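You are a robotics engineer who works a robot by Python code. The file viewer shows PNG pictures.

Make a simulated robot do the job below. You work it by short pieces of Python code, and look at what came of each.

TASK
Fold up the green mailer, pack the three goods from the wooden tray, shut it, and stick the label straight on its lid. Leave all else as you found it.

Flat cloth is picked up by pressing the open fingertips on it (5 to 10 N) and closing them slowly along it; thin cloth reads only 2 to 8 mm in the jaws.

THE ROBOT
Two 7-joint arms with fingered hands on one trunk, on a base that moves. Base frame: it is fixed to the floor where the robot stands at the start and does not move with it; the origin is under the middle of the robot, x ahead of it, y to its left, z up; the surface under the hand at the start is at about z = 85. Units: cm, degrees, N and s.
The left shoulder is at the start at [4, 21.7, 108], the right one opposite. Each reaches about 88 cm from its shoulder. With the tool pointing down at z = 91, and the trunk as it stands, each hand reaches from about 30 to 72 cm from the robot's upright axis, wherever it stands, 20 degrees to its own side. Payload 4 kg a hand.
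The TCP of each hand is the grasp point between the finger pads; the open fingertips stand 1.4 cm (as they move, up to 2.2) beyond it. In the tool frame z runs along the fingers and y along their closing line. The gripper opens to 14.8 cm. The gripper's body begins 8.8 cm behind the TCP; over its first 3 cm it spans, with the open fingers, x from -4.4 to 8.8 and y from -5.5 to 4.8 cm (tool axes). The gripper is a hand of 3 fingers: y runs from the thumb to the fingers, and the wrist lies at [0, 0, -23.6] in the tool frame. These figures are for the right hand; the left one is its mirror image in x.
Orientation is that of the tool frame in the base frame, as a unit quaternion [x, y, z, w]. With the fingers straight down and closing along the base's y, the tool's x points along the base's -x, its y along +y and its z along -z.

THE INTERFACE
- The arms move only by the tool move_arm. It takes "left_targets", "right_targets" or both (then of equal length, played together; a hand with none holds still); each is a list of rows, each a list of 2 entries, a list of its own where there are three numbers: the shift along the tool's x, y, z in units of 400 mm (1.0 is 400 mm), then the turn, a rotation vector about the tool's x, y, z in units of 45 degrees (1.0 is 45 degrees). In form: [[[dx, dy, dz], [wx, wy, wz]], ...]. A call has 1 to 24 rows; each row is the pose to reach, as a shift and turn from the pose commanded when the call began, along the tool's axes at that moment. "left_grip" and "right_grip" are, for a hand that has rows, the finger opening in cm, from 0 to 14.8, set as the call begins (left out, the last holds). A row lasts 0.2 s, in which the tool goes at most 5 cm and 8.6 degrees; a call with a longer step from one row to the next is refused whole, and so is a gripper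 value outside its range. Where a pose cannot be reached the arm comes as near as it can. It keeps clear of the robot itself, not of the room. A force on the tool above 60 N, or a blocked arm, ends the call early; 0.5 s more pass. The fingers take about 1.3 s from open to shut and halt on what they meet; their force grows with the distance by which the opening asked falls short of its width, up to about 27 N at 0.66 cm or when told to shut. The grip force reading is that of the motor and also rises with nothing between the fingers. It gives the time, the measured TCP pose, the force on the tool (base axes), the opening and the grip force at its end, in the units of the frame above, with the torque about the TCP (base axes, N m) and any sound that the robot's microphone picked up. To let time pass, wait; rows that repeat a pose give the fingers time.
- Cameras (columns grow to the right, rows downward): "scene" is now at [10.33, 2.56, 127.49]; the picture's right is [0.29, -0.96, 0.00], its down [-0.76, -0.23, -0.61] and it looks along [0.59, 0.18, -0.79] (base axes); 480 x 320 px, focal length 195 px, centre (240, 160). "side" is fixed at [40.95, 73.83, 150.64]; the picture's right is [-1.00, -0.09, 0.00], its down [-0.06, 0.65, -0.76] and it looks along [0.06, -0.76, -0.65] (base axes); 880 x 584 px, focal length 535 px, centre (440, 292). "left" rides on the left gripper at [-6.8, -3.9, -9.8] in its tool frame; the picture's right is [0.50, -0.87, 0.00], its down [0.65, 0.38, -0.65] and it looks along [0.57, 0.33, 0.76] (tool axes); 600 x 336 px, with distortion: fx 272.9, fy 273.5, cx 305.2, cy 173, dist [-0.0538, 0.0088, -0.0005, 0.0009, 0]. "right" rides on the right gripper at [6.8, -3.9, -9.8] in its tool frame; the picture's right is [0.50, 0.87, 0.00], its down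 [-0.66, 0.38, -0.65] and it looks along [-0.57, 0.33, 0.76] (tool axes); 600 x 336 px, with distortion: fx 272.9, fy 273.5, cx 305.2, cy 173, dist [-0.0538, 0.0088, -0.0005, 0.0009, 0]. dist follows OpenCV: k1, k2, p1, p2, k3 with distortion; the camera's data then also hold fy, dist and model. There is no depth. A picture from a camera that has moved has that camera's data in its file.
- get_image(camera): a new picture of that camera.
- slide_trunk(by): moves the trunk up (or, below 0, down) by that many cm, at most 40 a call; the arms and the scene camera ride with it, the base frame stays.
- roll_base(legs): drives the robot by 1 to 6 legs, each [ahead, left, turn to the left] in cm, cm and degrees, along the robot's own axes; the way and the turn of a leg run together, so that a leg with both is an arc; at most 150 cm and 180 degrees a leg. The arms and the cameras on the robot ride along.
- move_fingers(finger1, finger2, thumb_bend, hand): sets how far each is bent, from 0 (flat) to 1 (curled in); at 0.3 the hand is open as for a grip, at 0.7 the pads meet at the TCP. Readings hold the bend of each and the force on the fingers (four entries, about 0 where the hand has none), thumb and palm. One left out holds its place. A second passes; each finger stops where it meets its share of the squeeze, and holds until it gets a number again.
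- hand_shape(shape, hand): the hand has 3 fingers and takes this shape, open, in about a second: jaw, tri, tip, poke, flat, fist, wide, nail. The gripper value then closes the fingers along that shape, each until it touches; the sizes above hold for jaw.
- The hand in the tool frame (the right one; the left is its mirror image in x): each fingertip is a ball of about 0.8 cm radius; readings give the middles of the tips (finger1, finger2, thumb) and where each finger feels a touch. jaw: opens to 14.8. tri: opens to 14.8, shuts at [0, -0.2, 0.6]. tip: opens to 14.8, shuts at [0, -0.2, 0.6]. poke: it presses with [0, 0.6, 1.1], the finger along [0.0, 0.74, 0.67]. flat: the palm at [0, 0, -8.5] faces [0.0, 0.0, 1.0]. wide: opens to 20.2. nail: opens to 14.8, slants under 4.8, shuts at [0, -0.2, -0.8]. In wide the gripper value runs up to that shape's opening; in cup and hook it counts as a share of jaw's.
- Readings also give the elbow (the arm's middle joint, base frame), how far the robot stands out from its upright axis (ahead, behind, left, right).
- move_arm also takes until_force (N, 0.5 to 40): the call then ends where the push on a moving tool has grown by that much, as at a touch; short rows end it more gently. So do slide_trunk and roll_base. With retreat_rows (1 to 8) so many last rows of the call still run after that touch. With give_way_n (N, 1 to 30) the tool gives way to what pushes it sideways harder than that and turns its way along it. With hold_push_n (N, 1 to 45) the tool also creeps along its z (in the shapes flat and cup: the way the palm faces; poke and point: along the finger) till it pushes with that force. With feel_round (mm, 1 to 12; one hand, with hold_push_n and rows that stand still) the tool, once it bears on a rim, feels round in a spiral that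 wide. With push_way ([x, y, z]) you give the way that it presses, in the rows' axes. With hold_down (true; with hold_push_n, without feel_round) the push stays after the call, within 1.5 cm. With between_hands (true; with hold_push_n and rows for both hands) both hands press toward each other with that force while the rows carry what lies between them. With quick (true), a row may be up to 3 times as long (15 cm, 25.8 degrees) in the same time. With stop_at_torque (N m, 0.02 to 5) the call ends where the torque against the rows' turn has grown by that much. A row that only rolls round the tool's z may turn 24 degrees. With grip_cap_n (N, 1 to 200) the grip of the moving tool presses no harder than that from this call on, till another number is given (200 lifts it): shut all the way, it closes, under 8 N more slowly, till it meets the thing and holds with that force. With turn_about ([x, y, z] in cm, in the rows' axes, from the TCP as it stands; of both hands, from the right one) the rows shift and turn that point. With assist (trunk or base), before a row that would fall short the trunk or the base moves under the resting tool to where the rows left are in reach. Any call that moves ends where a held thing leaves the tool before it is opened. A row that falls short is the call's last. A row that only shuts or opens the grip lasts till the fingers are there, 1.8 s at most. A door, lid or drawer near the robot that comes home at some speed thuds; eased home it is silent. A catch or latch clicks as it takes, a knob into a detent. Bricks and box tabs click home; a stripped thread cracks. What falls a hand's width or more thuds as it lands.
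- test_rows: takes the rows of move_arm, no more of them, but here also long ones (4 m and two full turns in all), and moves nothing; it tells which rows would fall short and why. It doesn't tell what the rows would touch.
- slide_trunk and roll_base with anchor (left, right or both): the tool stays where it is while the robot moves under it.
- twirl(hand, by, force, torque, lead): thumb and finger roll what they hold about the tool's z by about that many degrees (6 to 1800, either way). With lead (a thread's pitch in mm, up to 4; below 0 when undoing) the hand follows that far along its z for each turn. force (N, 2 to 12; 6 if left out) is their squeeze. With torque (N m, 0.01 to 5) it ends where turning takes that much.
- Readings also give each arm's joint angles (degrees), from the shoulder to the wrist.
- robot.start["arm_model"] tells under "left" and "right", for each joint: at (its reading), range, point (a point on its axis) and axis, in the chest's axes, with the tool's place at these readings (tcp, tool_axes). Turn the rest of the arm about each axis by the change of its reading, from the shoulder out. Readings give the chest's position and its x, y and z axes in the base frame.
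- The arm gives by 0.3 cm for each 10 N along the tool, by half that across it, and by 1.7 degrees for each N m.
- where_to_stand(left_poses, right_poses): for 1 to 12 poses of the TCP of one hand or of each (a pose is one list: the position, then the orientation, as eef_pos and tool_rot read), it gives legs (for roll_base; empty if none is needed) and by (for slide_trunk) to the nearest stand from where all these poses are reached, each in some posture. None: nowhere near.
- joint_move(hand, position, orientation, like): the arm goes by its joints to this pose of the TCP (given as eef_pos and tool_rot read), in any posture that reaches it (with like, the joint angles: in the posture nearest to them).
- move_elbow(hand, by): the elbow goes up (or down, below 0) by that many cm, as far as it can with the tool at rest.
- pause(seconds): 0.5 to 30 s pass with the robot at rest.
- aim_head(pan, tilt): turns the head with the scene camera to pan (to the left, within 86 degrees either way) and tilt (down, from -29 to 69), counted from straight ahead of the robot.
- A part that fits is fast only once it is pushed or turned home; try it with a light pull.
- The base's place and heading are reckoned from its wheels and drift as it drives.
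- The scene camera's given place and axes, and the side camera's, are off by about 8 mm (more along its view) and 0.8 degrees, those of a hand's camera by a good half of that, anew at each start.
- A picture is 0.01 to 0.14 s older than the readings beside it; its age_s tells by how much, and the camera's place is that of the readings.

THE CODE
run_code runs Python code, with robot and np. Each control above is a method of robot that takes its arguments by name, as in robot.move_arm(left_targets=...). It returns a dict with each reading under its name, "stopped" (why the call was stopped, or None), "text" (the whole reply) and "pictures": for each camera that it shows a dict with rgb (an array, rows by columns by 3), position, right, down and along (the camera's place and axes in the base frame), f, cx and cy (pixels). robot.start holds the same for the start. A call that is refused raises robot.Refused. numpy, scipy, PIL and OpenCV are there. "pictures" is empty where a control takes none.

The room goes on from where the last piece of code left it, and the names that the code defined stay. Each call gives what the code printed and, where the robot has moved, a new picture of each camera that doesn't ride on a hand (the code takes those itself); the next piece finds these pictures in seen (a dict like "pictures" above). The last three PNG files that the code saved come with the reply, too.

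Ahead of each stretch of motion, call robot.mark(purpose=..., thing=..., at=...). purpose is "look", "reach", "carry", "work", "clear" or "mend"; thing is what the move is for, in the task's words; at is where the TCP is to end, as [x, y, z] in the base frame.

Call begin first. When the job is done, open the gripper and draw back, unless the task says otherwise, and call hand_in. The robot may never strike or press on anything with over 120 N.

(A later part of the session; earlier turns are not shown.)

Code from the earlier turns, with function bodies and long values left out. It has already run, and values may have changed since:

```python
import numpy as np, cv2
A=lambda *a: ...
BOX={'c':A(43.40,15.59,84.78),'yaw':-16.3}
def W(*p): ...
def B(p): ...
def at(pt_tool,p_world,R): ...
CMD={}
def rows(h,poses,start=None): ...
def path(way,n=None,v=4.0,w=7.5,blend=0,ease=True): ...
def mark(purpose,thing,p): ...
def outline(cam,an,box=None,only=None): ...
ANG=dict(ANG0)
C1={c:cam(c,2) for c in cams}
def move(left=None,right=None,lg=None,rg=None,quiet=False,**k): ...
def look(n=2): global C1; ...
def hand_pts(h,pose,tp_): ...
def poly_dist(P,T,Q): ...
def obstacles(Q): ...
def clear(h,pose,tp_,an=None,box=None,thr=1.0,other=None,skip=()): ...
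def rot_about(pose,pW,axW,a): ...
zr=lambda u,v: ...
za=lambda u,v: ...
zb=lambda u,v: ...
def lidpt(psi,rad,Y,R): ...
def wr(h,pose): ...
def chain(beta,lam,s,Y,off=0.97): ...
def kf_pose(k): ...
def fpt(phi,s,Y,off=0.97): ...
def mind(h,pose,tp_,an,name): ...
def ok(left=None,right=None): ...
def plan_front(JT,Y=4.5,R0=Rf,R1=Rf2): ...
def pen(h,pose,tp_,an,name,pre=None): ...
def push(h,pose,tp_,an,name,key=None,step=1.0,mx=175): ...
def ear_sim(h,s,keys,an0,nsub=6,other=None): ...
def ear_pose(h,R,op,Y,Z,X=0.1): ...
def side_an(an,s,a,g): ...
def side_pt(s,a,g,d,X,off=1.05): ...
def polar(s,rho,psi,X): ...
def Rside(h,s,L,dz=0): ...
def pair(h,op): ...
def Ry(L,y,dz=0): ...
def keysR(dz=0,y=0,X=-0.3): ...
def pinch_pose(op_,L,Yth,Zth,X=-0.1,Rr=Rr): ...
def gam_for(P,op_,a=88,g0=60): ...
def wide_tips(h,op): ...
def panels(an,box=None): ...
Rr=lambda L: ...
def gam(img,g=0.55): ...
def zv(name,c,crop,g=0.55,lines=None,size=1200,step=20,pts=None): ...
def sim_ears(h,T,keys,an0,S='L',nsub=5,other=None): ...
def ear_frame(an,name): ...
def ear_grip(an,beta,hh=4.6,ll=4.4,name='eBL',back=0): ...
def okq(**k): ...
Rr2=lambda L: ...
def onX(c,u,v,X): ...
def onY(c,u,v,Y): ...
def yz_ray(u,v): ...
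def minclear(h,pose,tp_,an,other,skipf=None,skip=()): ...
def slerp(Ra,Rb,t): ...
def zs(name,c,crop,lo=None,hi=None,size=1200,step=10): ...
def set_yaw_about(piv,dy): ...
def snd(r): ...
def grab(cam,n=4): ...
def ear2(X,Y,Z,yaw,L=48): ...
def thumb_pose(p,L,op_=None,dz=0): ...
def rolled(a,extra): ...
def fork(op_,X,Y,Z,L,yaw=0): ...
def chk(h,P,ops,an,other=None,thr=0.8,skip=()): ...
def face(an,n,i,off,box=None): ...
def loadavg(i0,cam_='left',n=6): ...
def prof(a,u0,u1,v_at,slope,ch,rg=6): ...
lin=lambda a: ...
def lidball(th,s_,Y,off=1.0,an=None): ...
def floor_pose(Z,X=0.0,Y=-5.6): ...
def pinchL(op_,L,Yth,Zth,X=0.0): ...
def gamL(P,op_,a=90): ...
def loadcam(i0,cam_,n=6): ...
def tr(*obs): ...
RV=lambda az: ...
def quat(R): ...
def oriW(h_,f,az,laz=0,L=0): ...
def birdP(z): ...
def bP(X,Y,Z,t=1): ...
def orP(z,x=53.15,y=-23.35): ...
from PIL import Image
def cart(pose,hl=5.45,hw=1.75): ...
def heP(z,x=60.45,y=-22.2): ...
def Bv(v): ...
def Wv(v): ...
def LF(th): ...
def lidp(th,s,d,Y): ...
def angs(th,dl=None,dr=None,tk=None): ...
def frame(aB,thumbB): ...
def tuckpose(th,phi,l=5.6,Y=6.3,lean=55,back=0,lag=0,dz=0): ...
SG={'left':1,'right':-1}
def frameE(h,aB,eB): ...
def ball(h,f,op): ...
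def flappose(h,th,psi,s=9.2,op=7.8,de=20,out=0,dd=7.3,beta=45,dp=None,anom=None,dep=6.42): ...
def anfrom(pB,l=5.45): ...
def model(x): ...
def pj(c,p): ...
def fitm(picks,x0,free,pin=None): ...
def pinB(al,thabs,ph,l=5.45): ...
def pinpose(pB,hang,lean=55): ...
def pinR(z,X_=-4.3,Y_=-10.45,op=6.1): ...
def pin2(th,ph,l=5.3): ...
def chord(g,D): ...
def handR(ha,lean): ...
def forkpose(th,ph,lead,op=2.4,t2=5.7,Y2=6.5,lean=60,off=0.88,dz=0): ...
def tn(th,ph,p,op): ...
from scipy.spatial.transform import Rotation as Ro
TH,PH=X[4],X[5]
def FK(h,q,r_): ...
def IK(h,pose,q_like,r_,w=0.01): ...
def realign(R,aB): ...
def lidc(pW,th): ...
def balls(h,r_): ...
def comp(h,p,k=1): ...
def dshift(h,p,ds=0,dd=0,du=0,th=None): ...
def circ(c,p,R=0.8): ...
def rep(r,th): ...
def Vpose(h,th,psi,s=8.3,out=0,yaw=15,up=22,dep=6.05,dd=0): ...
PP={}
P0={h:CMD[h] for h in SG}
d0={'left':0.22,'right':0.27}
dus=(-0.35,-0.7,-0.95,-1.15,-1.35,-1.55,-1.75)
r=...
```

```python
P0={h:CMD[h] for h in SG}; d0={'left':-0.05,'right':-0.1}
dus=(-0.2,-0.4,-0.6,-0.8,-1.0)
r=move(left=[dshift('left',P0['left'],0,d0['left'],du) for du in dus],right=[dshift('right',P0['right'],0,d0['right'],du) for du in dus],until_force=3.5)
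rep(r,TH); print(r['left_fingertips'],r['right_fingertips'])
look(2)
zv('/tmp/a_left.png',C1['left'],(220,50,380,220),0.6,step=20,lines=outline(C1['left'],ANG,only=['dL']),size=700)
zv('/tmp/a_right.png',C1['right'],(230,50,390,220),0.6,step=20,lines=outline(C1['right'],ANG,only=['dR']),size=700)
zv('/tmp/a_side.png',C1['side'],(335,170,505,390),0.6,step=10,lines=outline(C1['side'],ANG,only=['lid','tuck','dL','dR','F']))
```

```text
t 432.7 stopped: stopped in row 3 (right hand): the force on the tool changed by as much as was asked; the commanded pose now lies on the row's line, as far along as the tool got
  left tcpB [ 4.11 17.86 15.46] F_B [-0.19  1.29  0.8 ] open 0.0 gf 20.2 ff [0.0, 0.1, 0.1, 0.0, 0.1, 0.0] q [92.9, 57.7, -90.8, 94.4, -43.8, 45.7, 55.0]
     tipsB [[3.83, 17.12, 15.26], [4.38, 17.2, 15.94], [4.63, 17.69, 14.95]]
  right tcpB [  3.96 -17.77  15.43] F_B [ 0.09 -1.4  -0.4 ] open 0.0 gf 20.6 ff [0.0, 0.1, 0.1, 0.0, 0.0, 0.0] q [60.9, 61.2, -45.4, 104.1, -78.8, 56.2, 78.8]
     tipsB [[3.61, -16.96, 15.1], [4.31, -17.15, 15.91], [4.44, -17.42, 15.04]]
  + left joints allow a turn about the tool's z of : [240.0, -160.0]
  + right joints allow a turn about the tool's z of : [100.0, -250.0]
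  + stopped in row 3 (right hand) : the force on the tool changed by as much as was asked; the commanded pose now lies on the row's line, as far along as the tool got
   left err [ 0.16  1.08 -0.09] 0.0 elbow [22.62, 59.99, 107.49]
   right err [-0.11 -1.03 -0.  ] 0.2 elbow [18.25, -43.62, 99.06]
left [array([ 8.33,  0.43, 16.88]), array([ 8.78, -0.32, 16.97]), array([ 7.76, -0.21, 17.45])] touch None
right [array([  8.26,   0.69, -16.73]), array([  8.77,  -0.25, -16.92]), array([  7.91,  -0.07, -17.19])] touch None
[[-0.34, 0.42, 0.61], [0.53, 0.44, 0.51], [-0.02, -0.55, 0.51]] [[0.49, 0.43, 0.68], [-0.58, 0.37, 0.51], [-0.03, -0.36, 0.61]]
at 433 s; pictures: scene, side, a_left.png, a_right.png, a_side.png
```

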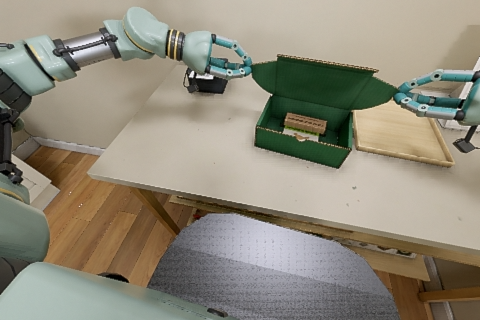

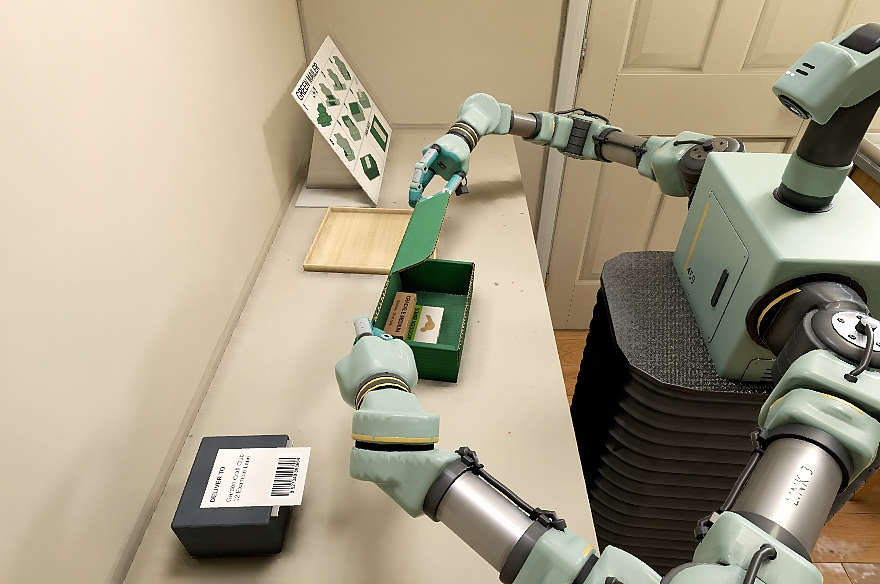

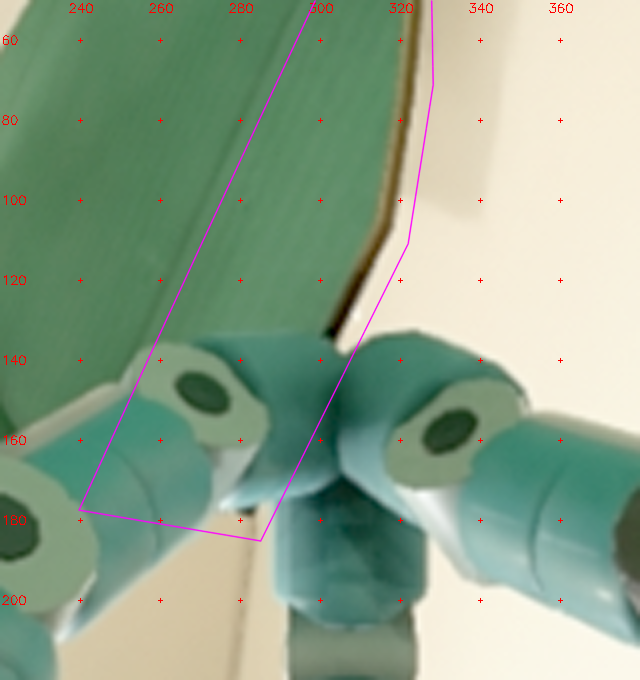

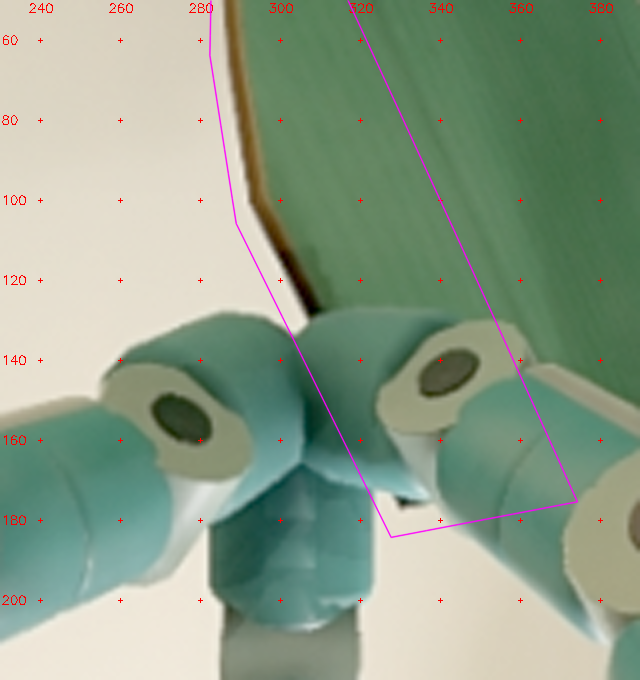

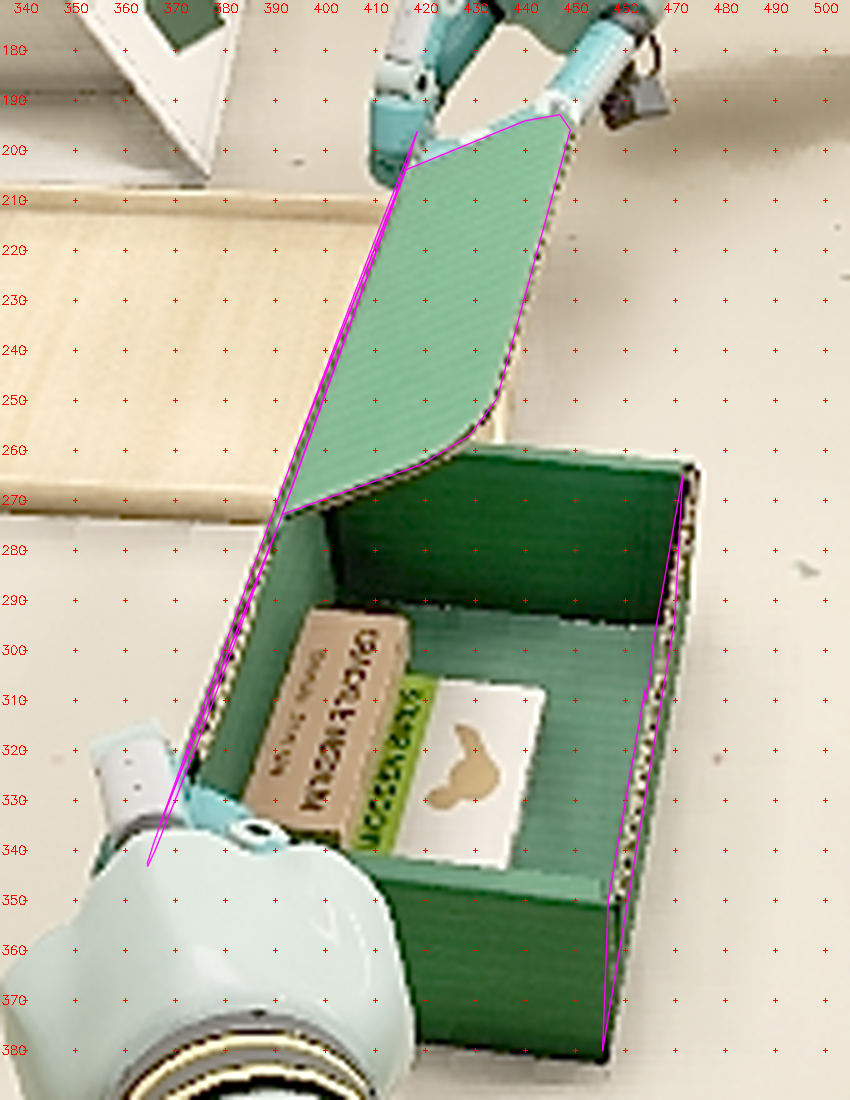

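```python
OFF={h:CMD[h][0]-Vpose(h,TH,0,up=26,dep=6.25)[0] for h in SG}; print({h:Bv(OFF[h]).round(2) for h in SG})
def VP(h,th,psi,p=0,yaw=15):
    q=Vpose(h,th,psi,up=26,dep=6.25,out=-p,yaw=yaw); return (q[0]+OFF[h],q[1])
seq=[(68,1.5,0.1,15),(66,3,0.15,15.5),(64,6,0.2,16.5),(63,10,0.25,17.5),(63,15,0.3,18.5),(63.5,21,0.3,19.5)]
r=move(left=[VP('left',*s_) for s_ in seq],right=[VP('right',*s_) for s_ in seq],until_force=16)
rep(r,63.5); print(r['left_fingertips'],r['right_fingertips'])
look(2)
an=angs(63.5,21,21)
zv('/tmp/a_left.png',C1['left'],(100,0,400,230),0.6,step=20,lines=outline(C1['left'],an,only=['dL','lid']),size=900)
zv('/tmp/a_right.png',C1['right'],(220,0,520,230),0.6,step=20,lines=outline(C1['right'],an,only=['dR','lid']),size=900)
zv('/tmp/a_side.png',C1['side'],(335,170,505,390),0.6,step=10,lines=outline(C1['side'],an,only=['lid','tuck','dL','dR','F']))
```

```text
{'left': array([-0.02,  0.48, -0.01]), 'right': array([-0.16, -0.39, -0.04])}
t 434.8 stopped: None
  left tcpB [ 1.14 16.97 13.9 ] F_B [0.36 0.63 0.  ] open 0.0 gf 20.3 ff [0.0, 0.1, 0.1, 0.0, 0.0, 0.1] q [88.3, 63.6, -90.3, 108.2, -43.2, 27.9, 58.5]
     tipsB [[0.95, 16.2, 13.7], [1.4, 16.35, 14.43], [1.73, 16.82, 13.46]]
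  right tcpB [  1.15 -16.95  14.25] F_B [-0.23 -1.12 -0.8 ] open 0.0 gf 20.5 ff [0.0, 0.0, 0.0, 0.0, 0.0, 0.1] q [51.9, 66.4, -43.3, 116.5, -82.3, 39.4, 87.9]
     tipsB [[0.89, -16.11, 13.92], [1.49, -16.37, 14.78], [1.69, -16.62, 13.92]]
  + left joints allow a turn about the tool's z of : [250.0, -180.0]
  + right joints allow a turn about the tool's z of : [180.0, -260.0]
   left err [-0.01 -0.16 -0.13] 0.3 elbow [19.62, 62.3, 106.2]
   right err [0.14 0.09 0.25] 0.2 elbow [14.64, -45.17, 97.98]
left [array([ 8.22,  2.75, 15.97]), array([ 8.67,  2.02, 16.12]), array([ 7.65,  2.16, 16.6 ])] touch None
right [array([  8.44,   2.7 , -15.88]), array([  8.95,   1.78, -16.14]), array([  8.09,   1.99, -16.39])] touch None
[[-0.34, 0.42, 0.61], [0.53, 0.44, 0.51], [-0.02, -0.55, 0.51]] [[0.49, 0.43, 0.68], [-0.58, 0.37, 0.51], [-0.03, -0.36, 0.61]]
at 435 s; pictures: scene, side, a_left.png, a_right.png, a_side.png
```

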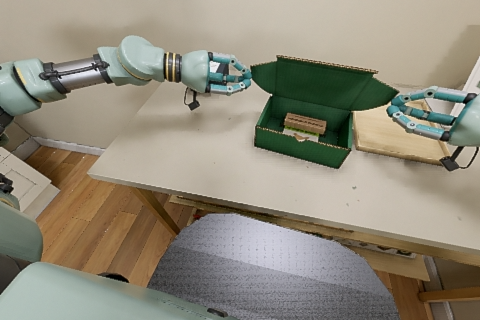

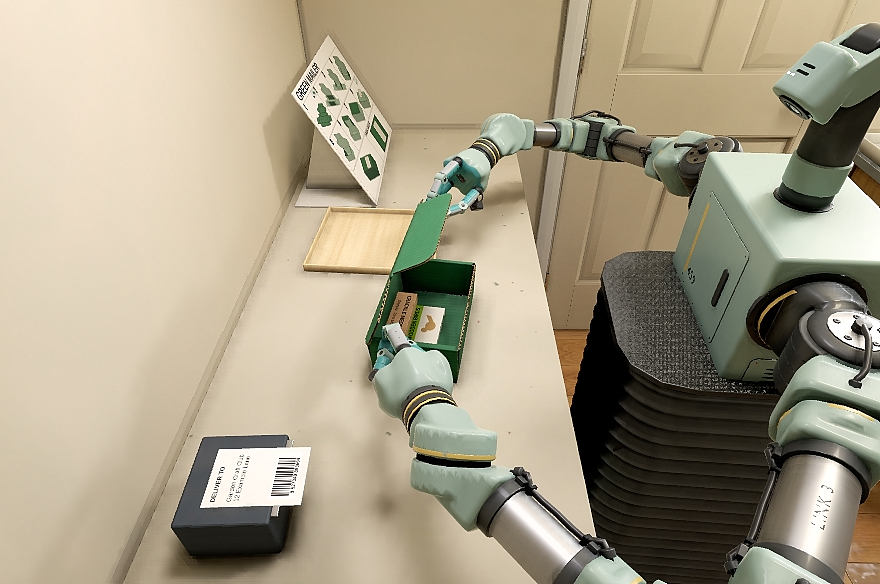

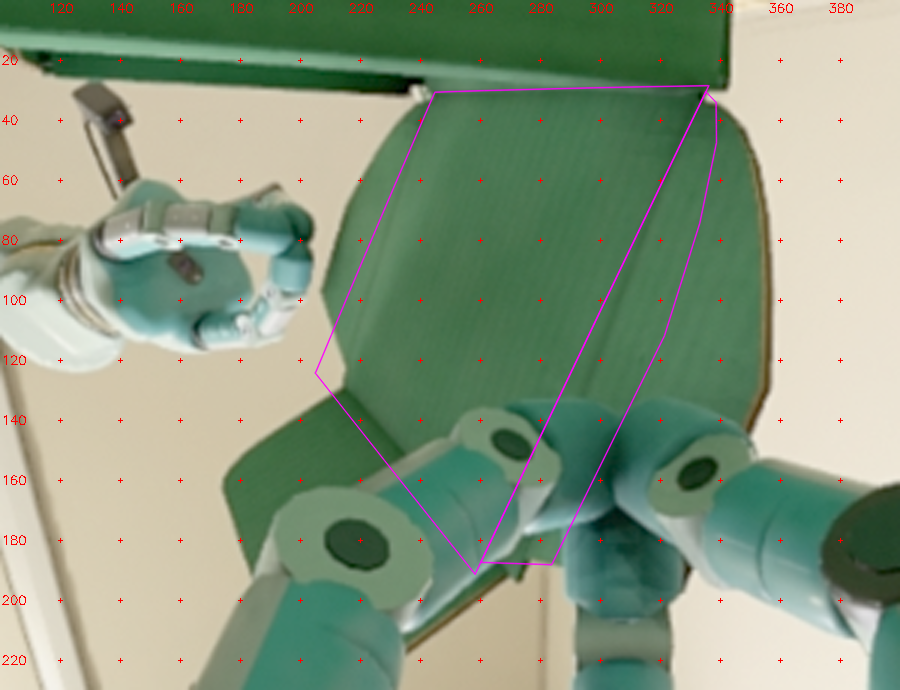

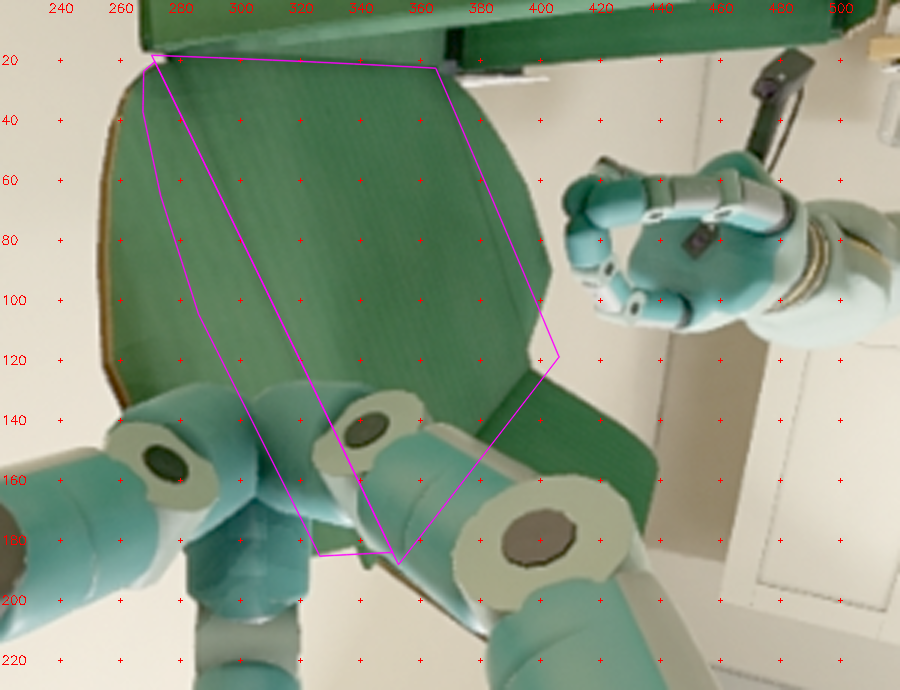

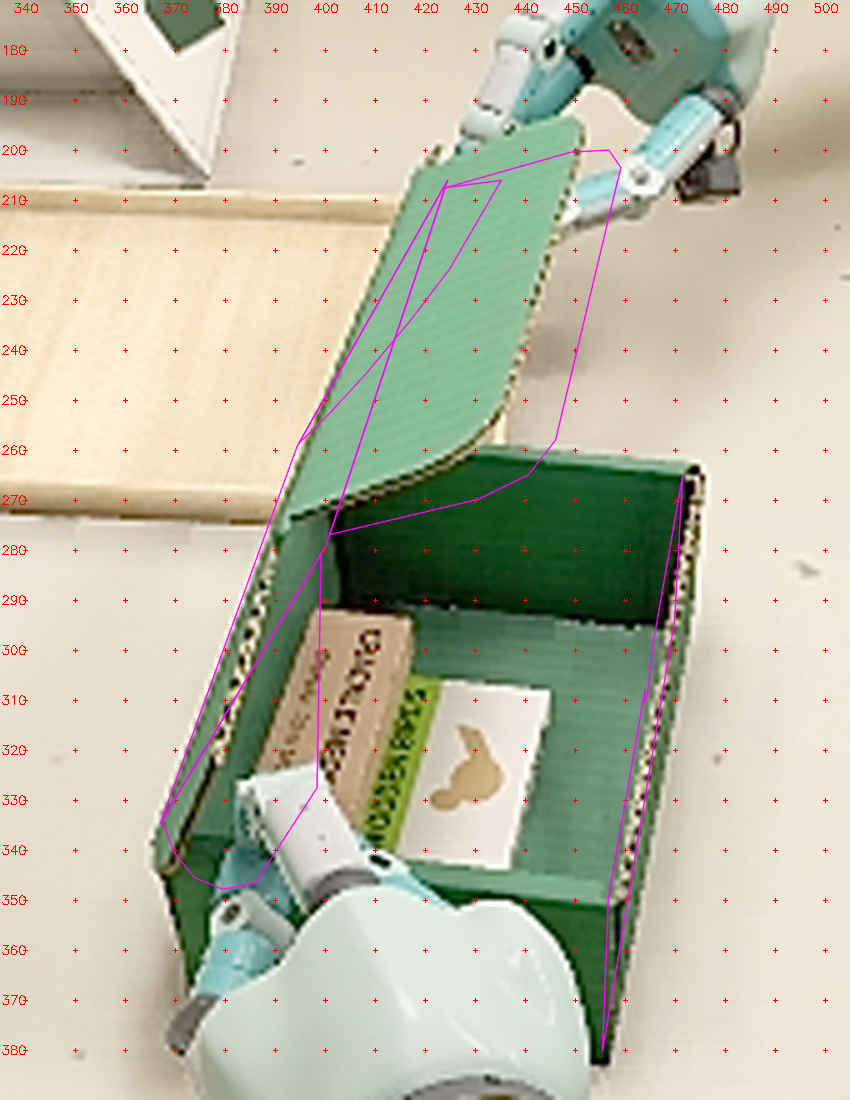

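```python
look(3)
sc,sd,lf,rt=C1['scene'],C1['side'],C1['left'],C1['right']
def ffork(h,th,psi,gam,Lu,Ld,op=2.4,t2=5.3,s=8.6,n1=-0.78,up=0):
    sg=SG[h]; H,es,ed=LF(th); U=A(0,sg,0); ps=np.radians(psi); g=np.radians(gam)
    et=np.cos(ps)*U+np.sin(ps)*ed; n=-np.sin(ps)*U+np.cos(ps)*ed
    a=es+np.tan(np.radians(Lu))*U+np.tan(np.radians(Ld))*ed; a/=np.linalg.norm(a)
    e=-np.cos(g)*et+np.sin(g)*n; e=e-es*(e@a)/(es@a)
    R=frameE(h,a,e); p=lidp(th,s,0,sg*9.85)+t2*et+n1*n+up*a
    return at(A(*wide_tips(h,op)[0])+A(0,0,0.15),W(*p),R)
def fl(h,th,psi,p,op=2.4,T=None):
    sg=SG[h]; H,es,ed=LF(th); U=A(0,sg,0); ps=np.radians(psi); et=np.cos(ps)*U+np.sin(ps)*ed; n=-np.sin(ps)*U+np.cos(ps)*ed; o=[]
    for f in range(3):
        v=B(p[0]+p[1]@(A(*(wide_tips(h,op) if T is None else T)[f])+A(0,0,0.15)))-lidp(th,0,0,sg*9.85); o.append([round(float(v@et),2),round(float(v@n),2),round(float(v@es),1)])
    return o
import re
for psi,gm in ((5,50),(5,26),(40,26),(70,26),(85,40),(103,55)):
    print('psi',psi)
    for Lu,Ld in ((15,0),(25,10),(30,20),(40,10),(40,25),(20,30)):
        p=ffork('right',70,psi,gm,Lu,Ld); q=ffork('left',70,psi,gm,Lu,Ld)
        print('  ',Lu,Ld,round(wr('right',p)),round(wr('left',q)),fl('right',70,psi,p),clear('right',p,wide_tips('right',2.4),angs(70,psi,None,41),thr=0.6))
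```

```text
psi 5
   15 0 47 49 [[5.3, -0.78, 8.6], [3.11, 1.83, 9.2], [2.01, -1.45, 9.5]] f0_tip/dR -0.2 f0_dist/dR -0.1 f2_tip/dR 0.5
   25 10 43 45 [[5.3, -0.78, 8.6], [3.12, 1.82, 9.3], [2.27, -1.43, 10.1]] f0_tip/dR -0.2 f0_dist/dR -0.1 f2_tip/dR 0.4
   30 20 39 42 [[5.3, -0.78, 8.6], [3.1, 1.84, 9.1], [2.44, -1.27, 10.5]] f0_tip/dR -0.2 f0_dist/dR -0.2 f2_tip/dR 0.3 f2_dist/dR 0.4
   40 10 44 47 [[5.3, -0.78, 8.6], [3.28, 1.62, 10.1], [2.81, -1.73, 10.8]] f0_tip/dR -0.2 f0_dist/dR -0.1
   40 25 39 42 [[5.3, -0.78, 8.6], [3.15, 1.79, 9.5], [2.84, -1.33, 11.0]] f0_tip/dR -0.2 f0_dist/dR -0.2 f2_tip/dR 0.3 f2_dist/dR 0.5
   20 30 35 37 [[5.3, -0.78, 8.6], [3.1, 1.84, 8.1], [2.12, -0.89, 10.0]] f0_tip/dR -0.3 f0_dist/dR -0.2 f2_tip/dR -0.2 f2_dist/dR -0.1 f2_mid/dR 0.1 f0_mid/dR 0.5
psi 5
   15 0 47 50 [[5.3, -0.78, 8.6], [2.28, 0.69, 9.4], [2.54, -2.76, 9.3]] f1_tip/dR -0.3 f0_dist/dR -0.2 f0_tip/dR -0.2 f1_dist/dR 0.0 f0_mid/dR 0.5
   25 10 43 46 [[5.3, -0.78, 8.6], [2.38, 0.64, 9.8], [2.86, -2.78, 10.0]] f0_dist/dR -0.4 f1_tip/dR -0.3 f0_tip/dR -0.2 f1_dist/dR 0.0
   30 20 40 43 [[5.3, -0.78, 8.6], [2.42, 0.63, 9.9], [3.15, -2.71, 10.5]] f0_dist/dR -0.5 f1_tip/dR -0.3 f0_tip/dR -0.2 f1_dist/dR 0.1
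   40 10 45 48 [[5.3, -0.78, 8.6], [2.77, 0.45, 10.6], [3.36, -2.96, 10.5]] f1_tip/dR -0.5 f0_dist/dR -0.4 f0_tip/dR -0.2 f1_dist/dR -0.2
   40 25 40 43 [[5.3, -0.78, 8.6], [2.65, 0.51, 10.4], [3.61, -2.78, 10.9]] f0_dist/dR -0.5 f1_tip/dR -0.4 f0_tip/dR -0.2 f1_dist/dR -0.0
   20 30 36 38 [[5.3, -0.78, 8.6], [2.21, 0.73, 9.1], [2.86, -2.37, 10.5]] f0_dist/dR -0.6 f0_tip/dR -0.3 f1_tip/dR -0.2 f1_dist/dR 0.3 f0_mid/dR 0.5
psi 40
   15 0 45 48 [[5.3, -0.78, 8.6], [2.29, 0.69, 9.5], [2.44, -2.72, 8.9]] f1_tip/dR -0.3 f1_prox/tuck -0.2 f0_tip/dR -0.2 f0_dist/dR -0.1 f1_dist/dR -0.0 f1_mid/tuck 0.0
   25 10 41 44 [[5.3, -0.78, 8.6], [2.51, 0.58, 10.1], [2.65, -2.82, 9.5]] f1_tip/dR -0.4 f0_tip/dR -0.2 f0_dist/dR -0.2 f1_dist/dR -0.2
   30 20 38 41 [[5.3, -0.78, 8.6], [2.69, 0.49, 10.5], [2.96, -2.92, 10.0]] f1_tip/dR -0.5 f0_dist/dR -0.2 f1_dist/dR -0.2 f0_tip/dR -0.2
   40 10 42 45 [[5.3, -0.78, 8.6], [2.94, 0.37, 10.9], [2.76, -2.88, 9.7]] f1_tip/dR -0.6 f1_dist/dR -0.5 f0_tip/dR -0.1 f0_dist/dR -0.1
   40 25 37 41 [[5.3, -0.78, 8.6], [3.02, 0.33, 11.0], [3.19, -3.04, 10.2]] f1_tip/dR -0.7 f1_dist/dR -0.4 f0_dist/dR -0.2 f0_tip/dR -0.2
   20 30 34 36 [[5.3, -0.78, 8.6], [2.51, 0.58, 10.1], [3.16, -2.81, 10.4]] f0_dist/dR -0.4 f1_tip/dR -0.4 f0_tip/dR -0.2 f1_dist/dR 0.0
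psi 70
   15 0 44 46 [[5.3, -0.78, 8.6], [2.24, 0.71, 9.3], [2.39, -2.64, 8.4]] f1_mid/tuck -0.8 f1_prox/tuck -0.7 f1_tip/dR -0.3 f0_tip/dR -0.2 f0_dist/dR -0.1 f1_dist/dR -0.1
   25 10 40 42 [[5.3, -0.78, 8.6], [2.47, 0.6, 10.0], [2.39, -2.65, 8.8]] f1_mid/tuck -0.6 f1_tip/dR -0.4 f1_dist/dR -0.2 f0_tip/dR -0.1 f1_prox/tuck -0.1 f0_dist/dR -0.1
   30 20 36 39 [[5.3, -0.78, 8.6], [2.71, 0.48, 10.5], [2.53, -2.74, 9.3]] f1_tip/dR -0.5 f1_dist/dR -0.4 f0_tip/dR -0.1 f0_dist/dR -0.1 f1_mid/tuck 0.1
   40 10 41 44 [[5.3, -0.78, 8.6], [2.78, 0.45, 10.6], [2.26, -2.43, 8.8]] f1_tip/dR -0.6 f1_dist/dR -0.5 f0_tip/dR -0.1 f0_dist/dR 0.1
   40 25 36 39 [[5.3, -0.78, 8.6], [3.02, 0.33, 11.0], [2.54, -2.72, 9.4]] f1_tip/dR -0.7 f1_dist/dR -0.6 f0_tip/dR -0.1 f0_dist/dR -0.0
   20 30 32 35 [[5.3, -0.78, 8.6], [2.7, 0.49, 10.5], [2.9, -2.92, 9.9]] f1_tip/dR -0.5 f1_dist/dR -0.2 f0_dist/dR -0.2 f0_tip/dR -0.2 f1_mid/tuck 0.6
psi 85
   15 0 44 46 [[5.3, -0.78, 8.6], [2.69, 1.41, 9.2], [2.02, -1.88, 8.4]] f1_prox/tuck -1.0 f1_mid/tuck -0.5 f0_tip/dR -0.2 f0_dist/dR 0.0 f1_tip/dR 0.4
   25 10 40 42 [[5.3, -0.78, 8.6], [2.88, 1.25, 10.0], [2.02, -1.88, 8.8]] f1_prox/tuck -0.9 f1_mid/tuck -0.3 f0_tip/dR -0.1 f0_dist/dR 0.1 f1_tip/dR 0.2 f1_dist/dR 0.4
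   30 20 36 39 [[5.3, -0.78, 8.6], [3.09, 1.07, 10.5], [2.12, -2.0, 9.2]] f0_tip/dR -0.1 f1_tip/dR 0.0 f0_dist/dR 0.1 f1_mid/tuck 0.1 f1_prox/tuck 0.2 f1_dist/dR 0.2
   40 10 40 43 [[5.3, -0.78, 8.6], [3.14, 1.03, 10.6], [1.94, -1.62, 8.7]] f1_mid/tuck -0.2 f0_tip/dR -0.1 f1_tip/dR -0.0 f1_dist/dR 0.0 f0_dist/dR 0.2
   40 25 35 38 [[5.3, -0.78, 8.6], [3.35, 0.86, 10.9], [2.14, -1.97, 9.4]] f1_tip/dR -0.2 f0_tip/dR -0.1 f1_dist/dR -0.1 f0_dist/dR 0.1
   20 30 32 34 [[5.3, -0.78, 8.6], [3.09, 1.07, 10.5], [2.44, -2.27, 9.9]] f0_tip/dR -0.2 f0_dist/dR -0.0 f1_tip/dR 0.1 f1_dist/dR 0.3
psi 103
   15 0 44 46 [[5.3, -0.78, 8.6], [3.34, 2.01, 9.2], [1.85, -0.99, 8.3]] f1_prox/tuck -0.9 f1_mid/tuck -0.6 f0_tip/dR -0.2 f2_tip/dR 0.1 f0_dist/dR 0.1 f2_dist/dR 0.4
   25 10 40 42 [[5.3, -0.78, 8.6], [3.48, 1.81, 10.0], [1.84, -0.96, 8.7]] f1_prox/tuck -1.0 f1_mid/tuck -0.4 f0_tip/dR -0.1 f2_tip/dR 0.1 f0_dist/dR 0.2 f2_dist/dR 0.4
   30 20 36 38 [[5.3, -0.78, 8.6], [3.64, 1.59, 10.5], [1.9, -1.09, 9.2]] f1_prox/tuck -0.3 f0_tip/dR -0.1 f1_mid/tuck 0.1 f2_tip/dR 0.2 f0_dist/dR 0.2 f1_tip/dR 0.5 f2_dist/dR 0.6
   40 10 40 43 [[5.3, -0.78, 8.6], [3.67, 1.55, 10.6], [1.84, -0.67, 8.6]] f1_prox/tuck -0.7 f1_mid/tuck -0.5 f2_tip/dR -0.2 f0_tip/dR -0.1 f2_dist/dR 0.2 f0_dist/dR 0.3 f1_tip/dR 0.5 f1_dist/dR 0.6
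   40 25 35 38 [[5.3, -0.78, 8.6], [3.83, 1.32, 10.9], [1.91, -1.04, 9.3]] f0_tip/dR -0.1 f2_tip/dR 0.2 f1_tip/dR 0.2 f0_dist/dR 0.3 f1_mid/tuck 0.4 f1_dist/dR 0.4 f1_prox/tuck 0.4 f2_dist/dR 0.6
   20 30 32 34 [[5.3, -0.78, 8.6], [3.65, 1.57, 10.5], [2.12, -1.45, 9.8]] f0_tip/dR -0.1 f0_dist/dR 0.1 f2_tip/dR 0.5 f1_tip/dR 0.5
at 435 s; pictures: none, as the robot has not moved
```

```python
an=angs(69,4,4,41)
zv('/tmp/a_side.png',sd,(350,180,490,390),0.6,step=10)
zv('/tmp/a_scene.png',sc,(230,40,420,180),0.7,step=10)
im=Image.new('RGB',(1500,840))
zv('/tmp/t1.png',lf,(160,0,400,240),0.6,step=20,size=740); zv('/tmp/t2.png',rt,(230,0,470,240),0.6,step=20,size=740)
im.paste(Image.open('/tmp/t1.png'),(0,0)); im.paste(Image.open('/tmp/t2.png'),(750,0)); im.save('/tmp/a_hands.png')
zv('/tmp/a_side.png',sd,(350,180,490,390),0.6,step=10)
zv('/tmp/a_scene.png',sc,(230,40,420,180),0.7,step=10)
```

```text
at 435 s; pictures: a_hands.png, a_side.png, a_scene.png
```

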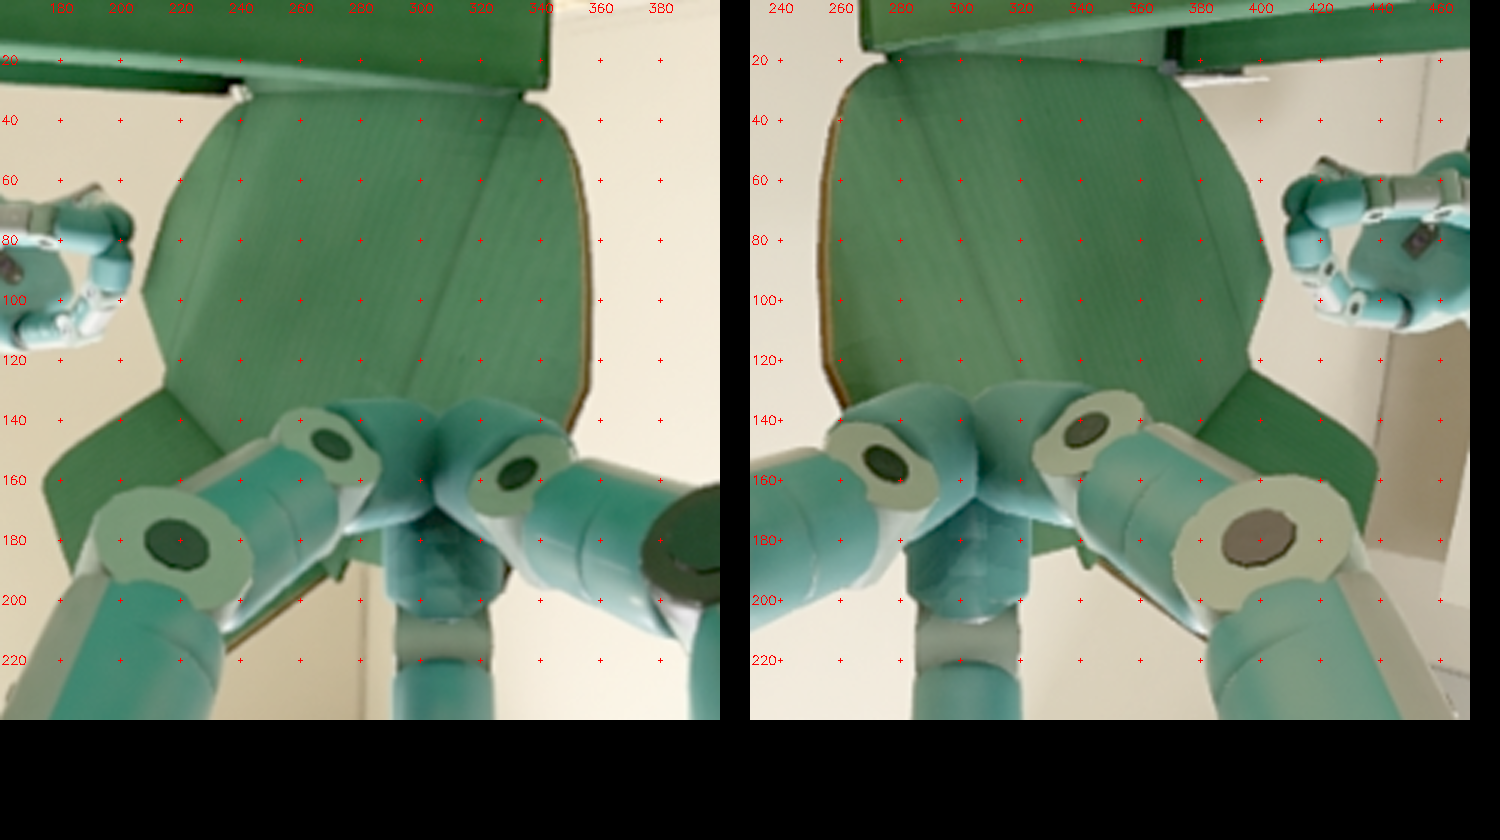

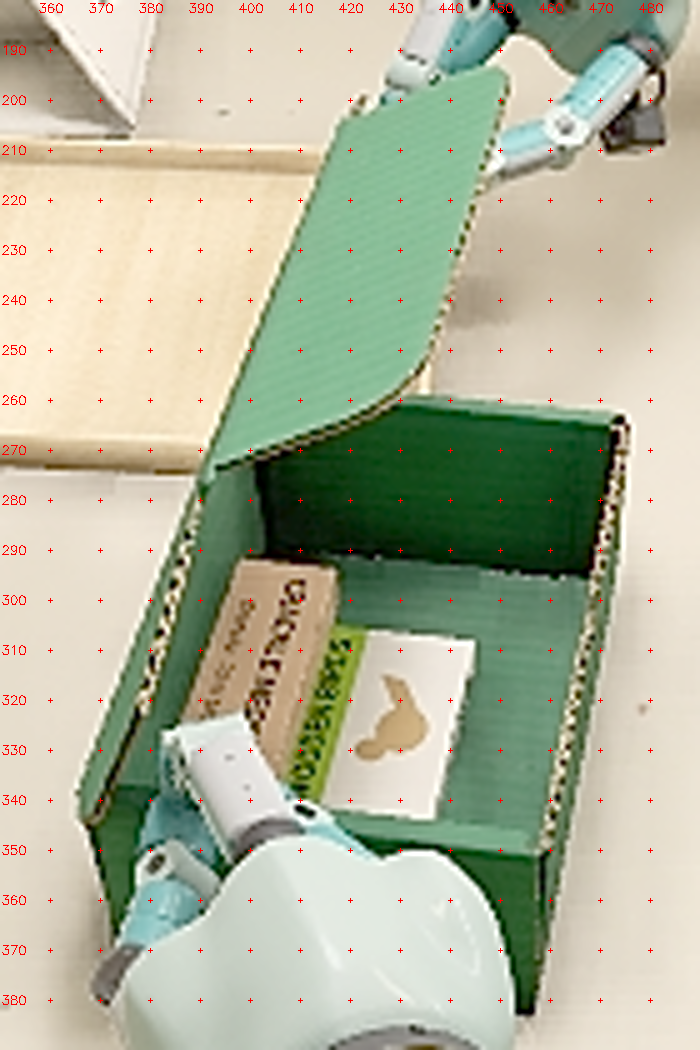

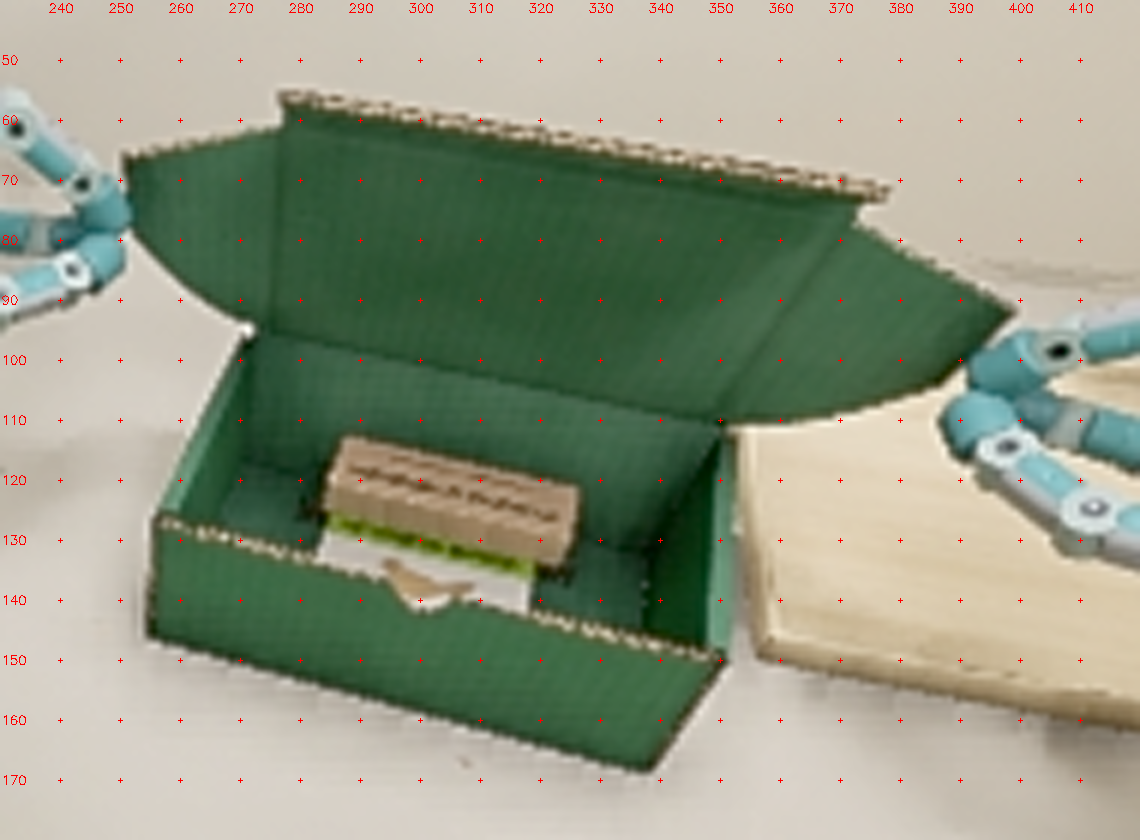

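```python
picks=[(sc,'ftopR',(351,149.3)),(sc,'ftopL',(255.5,126)),(sc,'fbotL',(254.3,146.3)),(sc,'fbotR',(338,168.5)),(sc,'flR',(399,92)),(sc,'flL',(250.3,65.7)),(sc,'ttR',(377.5,72.5)),(sc,'ttL',(277,56)),
(sd,'flR',(422.5,199.5)),(sd,'tcL',(392,274)),(sd,'tcR',(418,204)),(sd,'ttR',(450,194.5)),(sd,'ftopR',(475,263.5)),(sd,'fbotL',(457,382.5)),(sd,'ftopL',(459.5,350)),(sd,'flL',(378,323)),(sd,'fl2L',(371,337)),
(lf,'fl2L',(356,127)),(lf,'lidcL',(273,194)),(lf,'flR',(207,97)),(lf,'tcR',(214.5,129)),(rt,'fl2R',(255,122)),(rt,'lidcR',(342.5,189.5)),(rt,'flL',(404,90)),(rt,'tcL',(396.5,122.5))]
X=fitm(picks,[48.9,7.3,-3.6,0,70,41,4,4],[0,1,2,4,5,6,7])
BOX['c']=A(X[0],X[1],85.); BOX['yaw']=float(X[2]); TH,PH=X[4],X[5]; ANG.update(angs(TH,X[6],X[7],PH))
PS0={'left':X[6],'right':X[7]}
def sched(psi):
    f=lambda ys: float(np.interp(psi,[5,40,70,85,103],ys))
    return dict(gam=f([21,20,22,36,52]),Lu=f([15,25,30,34,36]),Ld=f([5,18,28,30,32]),s=f([7.7,7.6,7.5,7.5,7.5]))
PA={}
for h in SG:
    pre=ffork(h,TH,PS0[h],50,15,5,s=7.7,n1=-1.3,up=4.5); fin=ffork(h,TH,PS0[h],50,15,5,s=7.7,n1=-1.3)
    c=CMD[h]; mid=(0.5*(c[0]+pre[0])+Wv(A(-1.0,SG[h]*2.0,1.5)),slerp(c[1],pre[1],0.5))
    PA[h]=path([c,mid,pre],blend=2,w=8.0)
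    print(h,len(PA[h]),np.degrees(Ro.from_matrix(c[1].T@pre[1]).magnitude()))
n=max(len(PA[h]) for h in SG)
for h in SG:
    pre=ffork(h,TH,PS0[h],50,15,5,s=7.7,n1=-1.3,up=4.5); c=CMD[h]; mid=(0.5*(c[0]+pre[0])+Wv(A(-1.0,SG[h]*2.0,1.5)),slerp(c[1],pre[1],0.5))
    PA[h]=path([c,mid,pre],blend=2,n=n)
chk('right',PA['right'],[2.4]*n,ANG,thr=1.0)
FO={h:[ffork(h,TH,ps,**sched(ps)) for ps in (5,25,45,65,85,103)] for h in SG}
print(robot.test_rows(left_targets=rows('left',PA['left']+FO['left']),right_targets=rows('right',PA['right']+FO['right']))['text'])
for ps,p in zip((5,25,45,65,85,103),FO['right']): print(ps,round(wr('right',p)),fl('right',TH,ps,p),clear('right',p,wide_tips('right',2.4),angs(TH,ps,None,41),thr=0.9,skip=('dR',)))
```

```text
x [48.85  7.14 -4.18  0.   69.3  41.54  4.29  5.41] res [-0.26, 0.05, 0.24, 0.27, 0.21, 0.1, -0.13, -0.02, 0.22, -0.27, -0.23, -0.07, -0.37, -0.18, 0.04, 0.18, 0.14, -0.26, 0.13, -0.13, -0.01, 0.04, -0.15, -0.14, -0.37, 0.15, -0.08, -0.09, -0.32, 0.05, 0.1, -0.29, -0.12, 0.59, -0.05, 0.22, -0.15, -0.0, -0.44, 0.06, -0.13, -0.11, -0.06, 0.18, -0.18, 0.17, 0.06, 0.29, -0.01, 0.08]
left 17 126.56588834003902
right 17 125.15976633658397
0 [  1.4 -17.   14.5] 2.4 wr 40.8 f1_dist/dR 0.2 f1_tip/dR 0.3 f2_tip/dR 0.8
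1 [  1.3 -17.1  15.1] 2.4 wr 41.7 f1_tip/dR 0.4 f1_dist/dR 0.5 f2_tip/dR 0.7
2 [  1.2 -17.2  15.6] 2.4 wr 42.5 f2_tip/dR 0.6 f1_tip/dR 0.6 f1_dist/dR 0.9 f2_dist/dR 1.0
3 [  1.2 -17.3  16.1] 2.4 wr 43.3 f2_tip/dR 0.5 f2_dist/dR 0.9 f1_tip/dR 0.9
4 [  1.1 -17.4  16.7] 2.4 wr 44.0 f2_tip/dR 0.5 f2_dist/dR 0.9
5 [  1.1 -17.5  17.2] 2.4 wr 44.6 f2_tip/dR 0.5 f2_dist/dR 1.0
6 [  1.  -17.7  17.7] 2.4 wr 45.0 f2_tip/dR 0.6
7 [  0.9 -17.8  18.3] 2.4 wr 45.4 f2_tip/dR 1.0
8 [  1.  -17.6  18.6] 2.4 wr 45.7 
9 [  1.2 -17.2  18.8] 2.4 wr 45.8 
10 [  1.4 -16.9  18.9] 2.4 wr 45.8 
11 [  1.6 -16.5  19.1] 2.4 wr 45.8 
12 [  1.7 -16.1  19.2] 2.4 wr 45.6 f0_tip/dR 1.0
13 [  1.9 -15.7  19.4] 2.4 wr 45.3 f0_tip/dR 0.8
14 [  2.1 -15.3  19.6] 2.4 wr 44.9 f0_tip/dR 0.8
15 [  2.3 -14.9  19.7] 2.4 wr 44.4 f0_tip/dR 1.0
16 [  2.4 -14.7  19.8] 2.4 wr 44.1 
every row is in reach
left fingertips at the last pose, as now bent (base frame): [[49.8, 16.4, 98.9], [49.9, 16.0, 99.8], [50.5, 16.8, 99.4]]
right fingertips at the last pose, as now bent (base frame): [[48.5, -2.2, 98.6], [48.7, -1.9, 99.7], [49.0, -2.7, 99.2]]
5 45 [[5.3, -0.78, 7.7], [2.15, 0.43, 8.5], [2.76, -2.98, 8.5]] 
25 41 [[5.3, -0.78, 7.6], [2.28, 0.34, 8.9], [2.94, -3.05, 8.8]] 
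45 37 [[5.3, -0.78, 7.6], [2.5, 0.26, 9.3], [3.01, -3.11, 8.7]] 
65 34 [[5.3, -0.78, 7.5], [2.72, 0.25, 9.6], [2.87, -3.04, 8.5]] 
85 32 [[5.3, -0.78, 7.5], [3.19, 0.75, 9.8], [2.34, -2.32, 8.4]] 
103 32 [[5.3, -0.78, 7.5], [3.75, 1.21, 9.9], [2.02, -1.42, 8.4]]
at 435 s; pictures: scene, side
```

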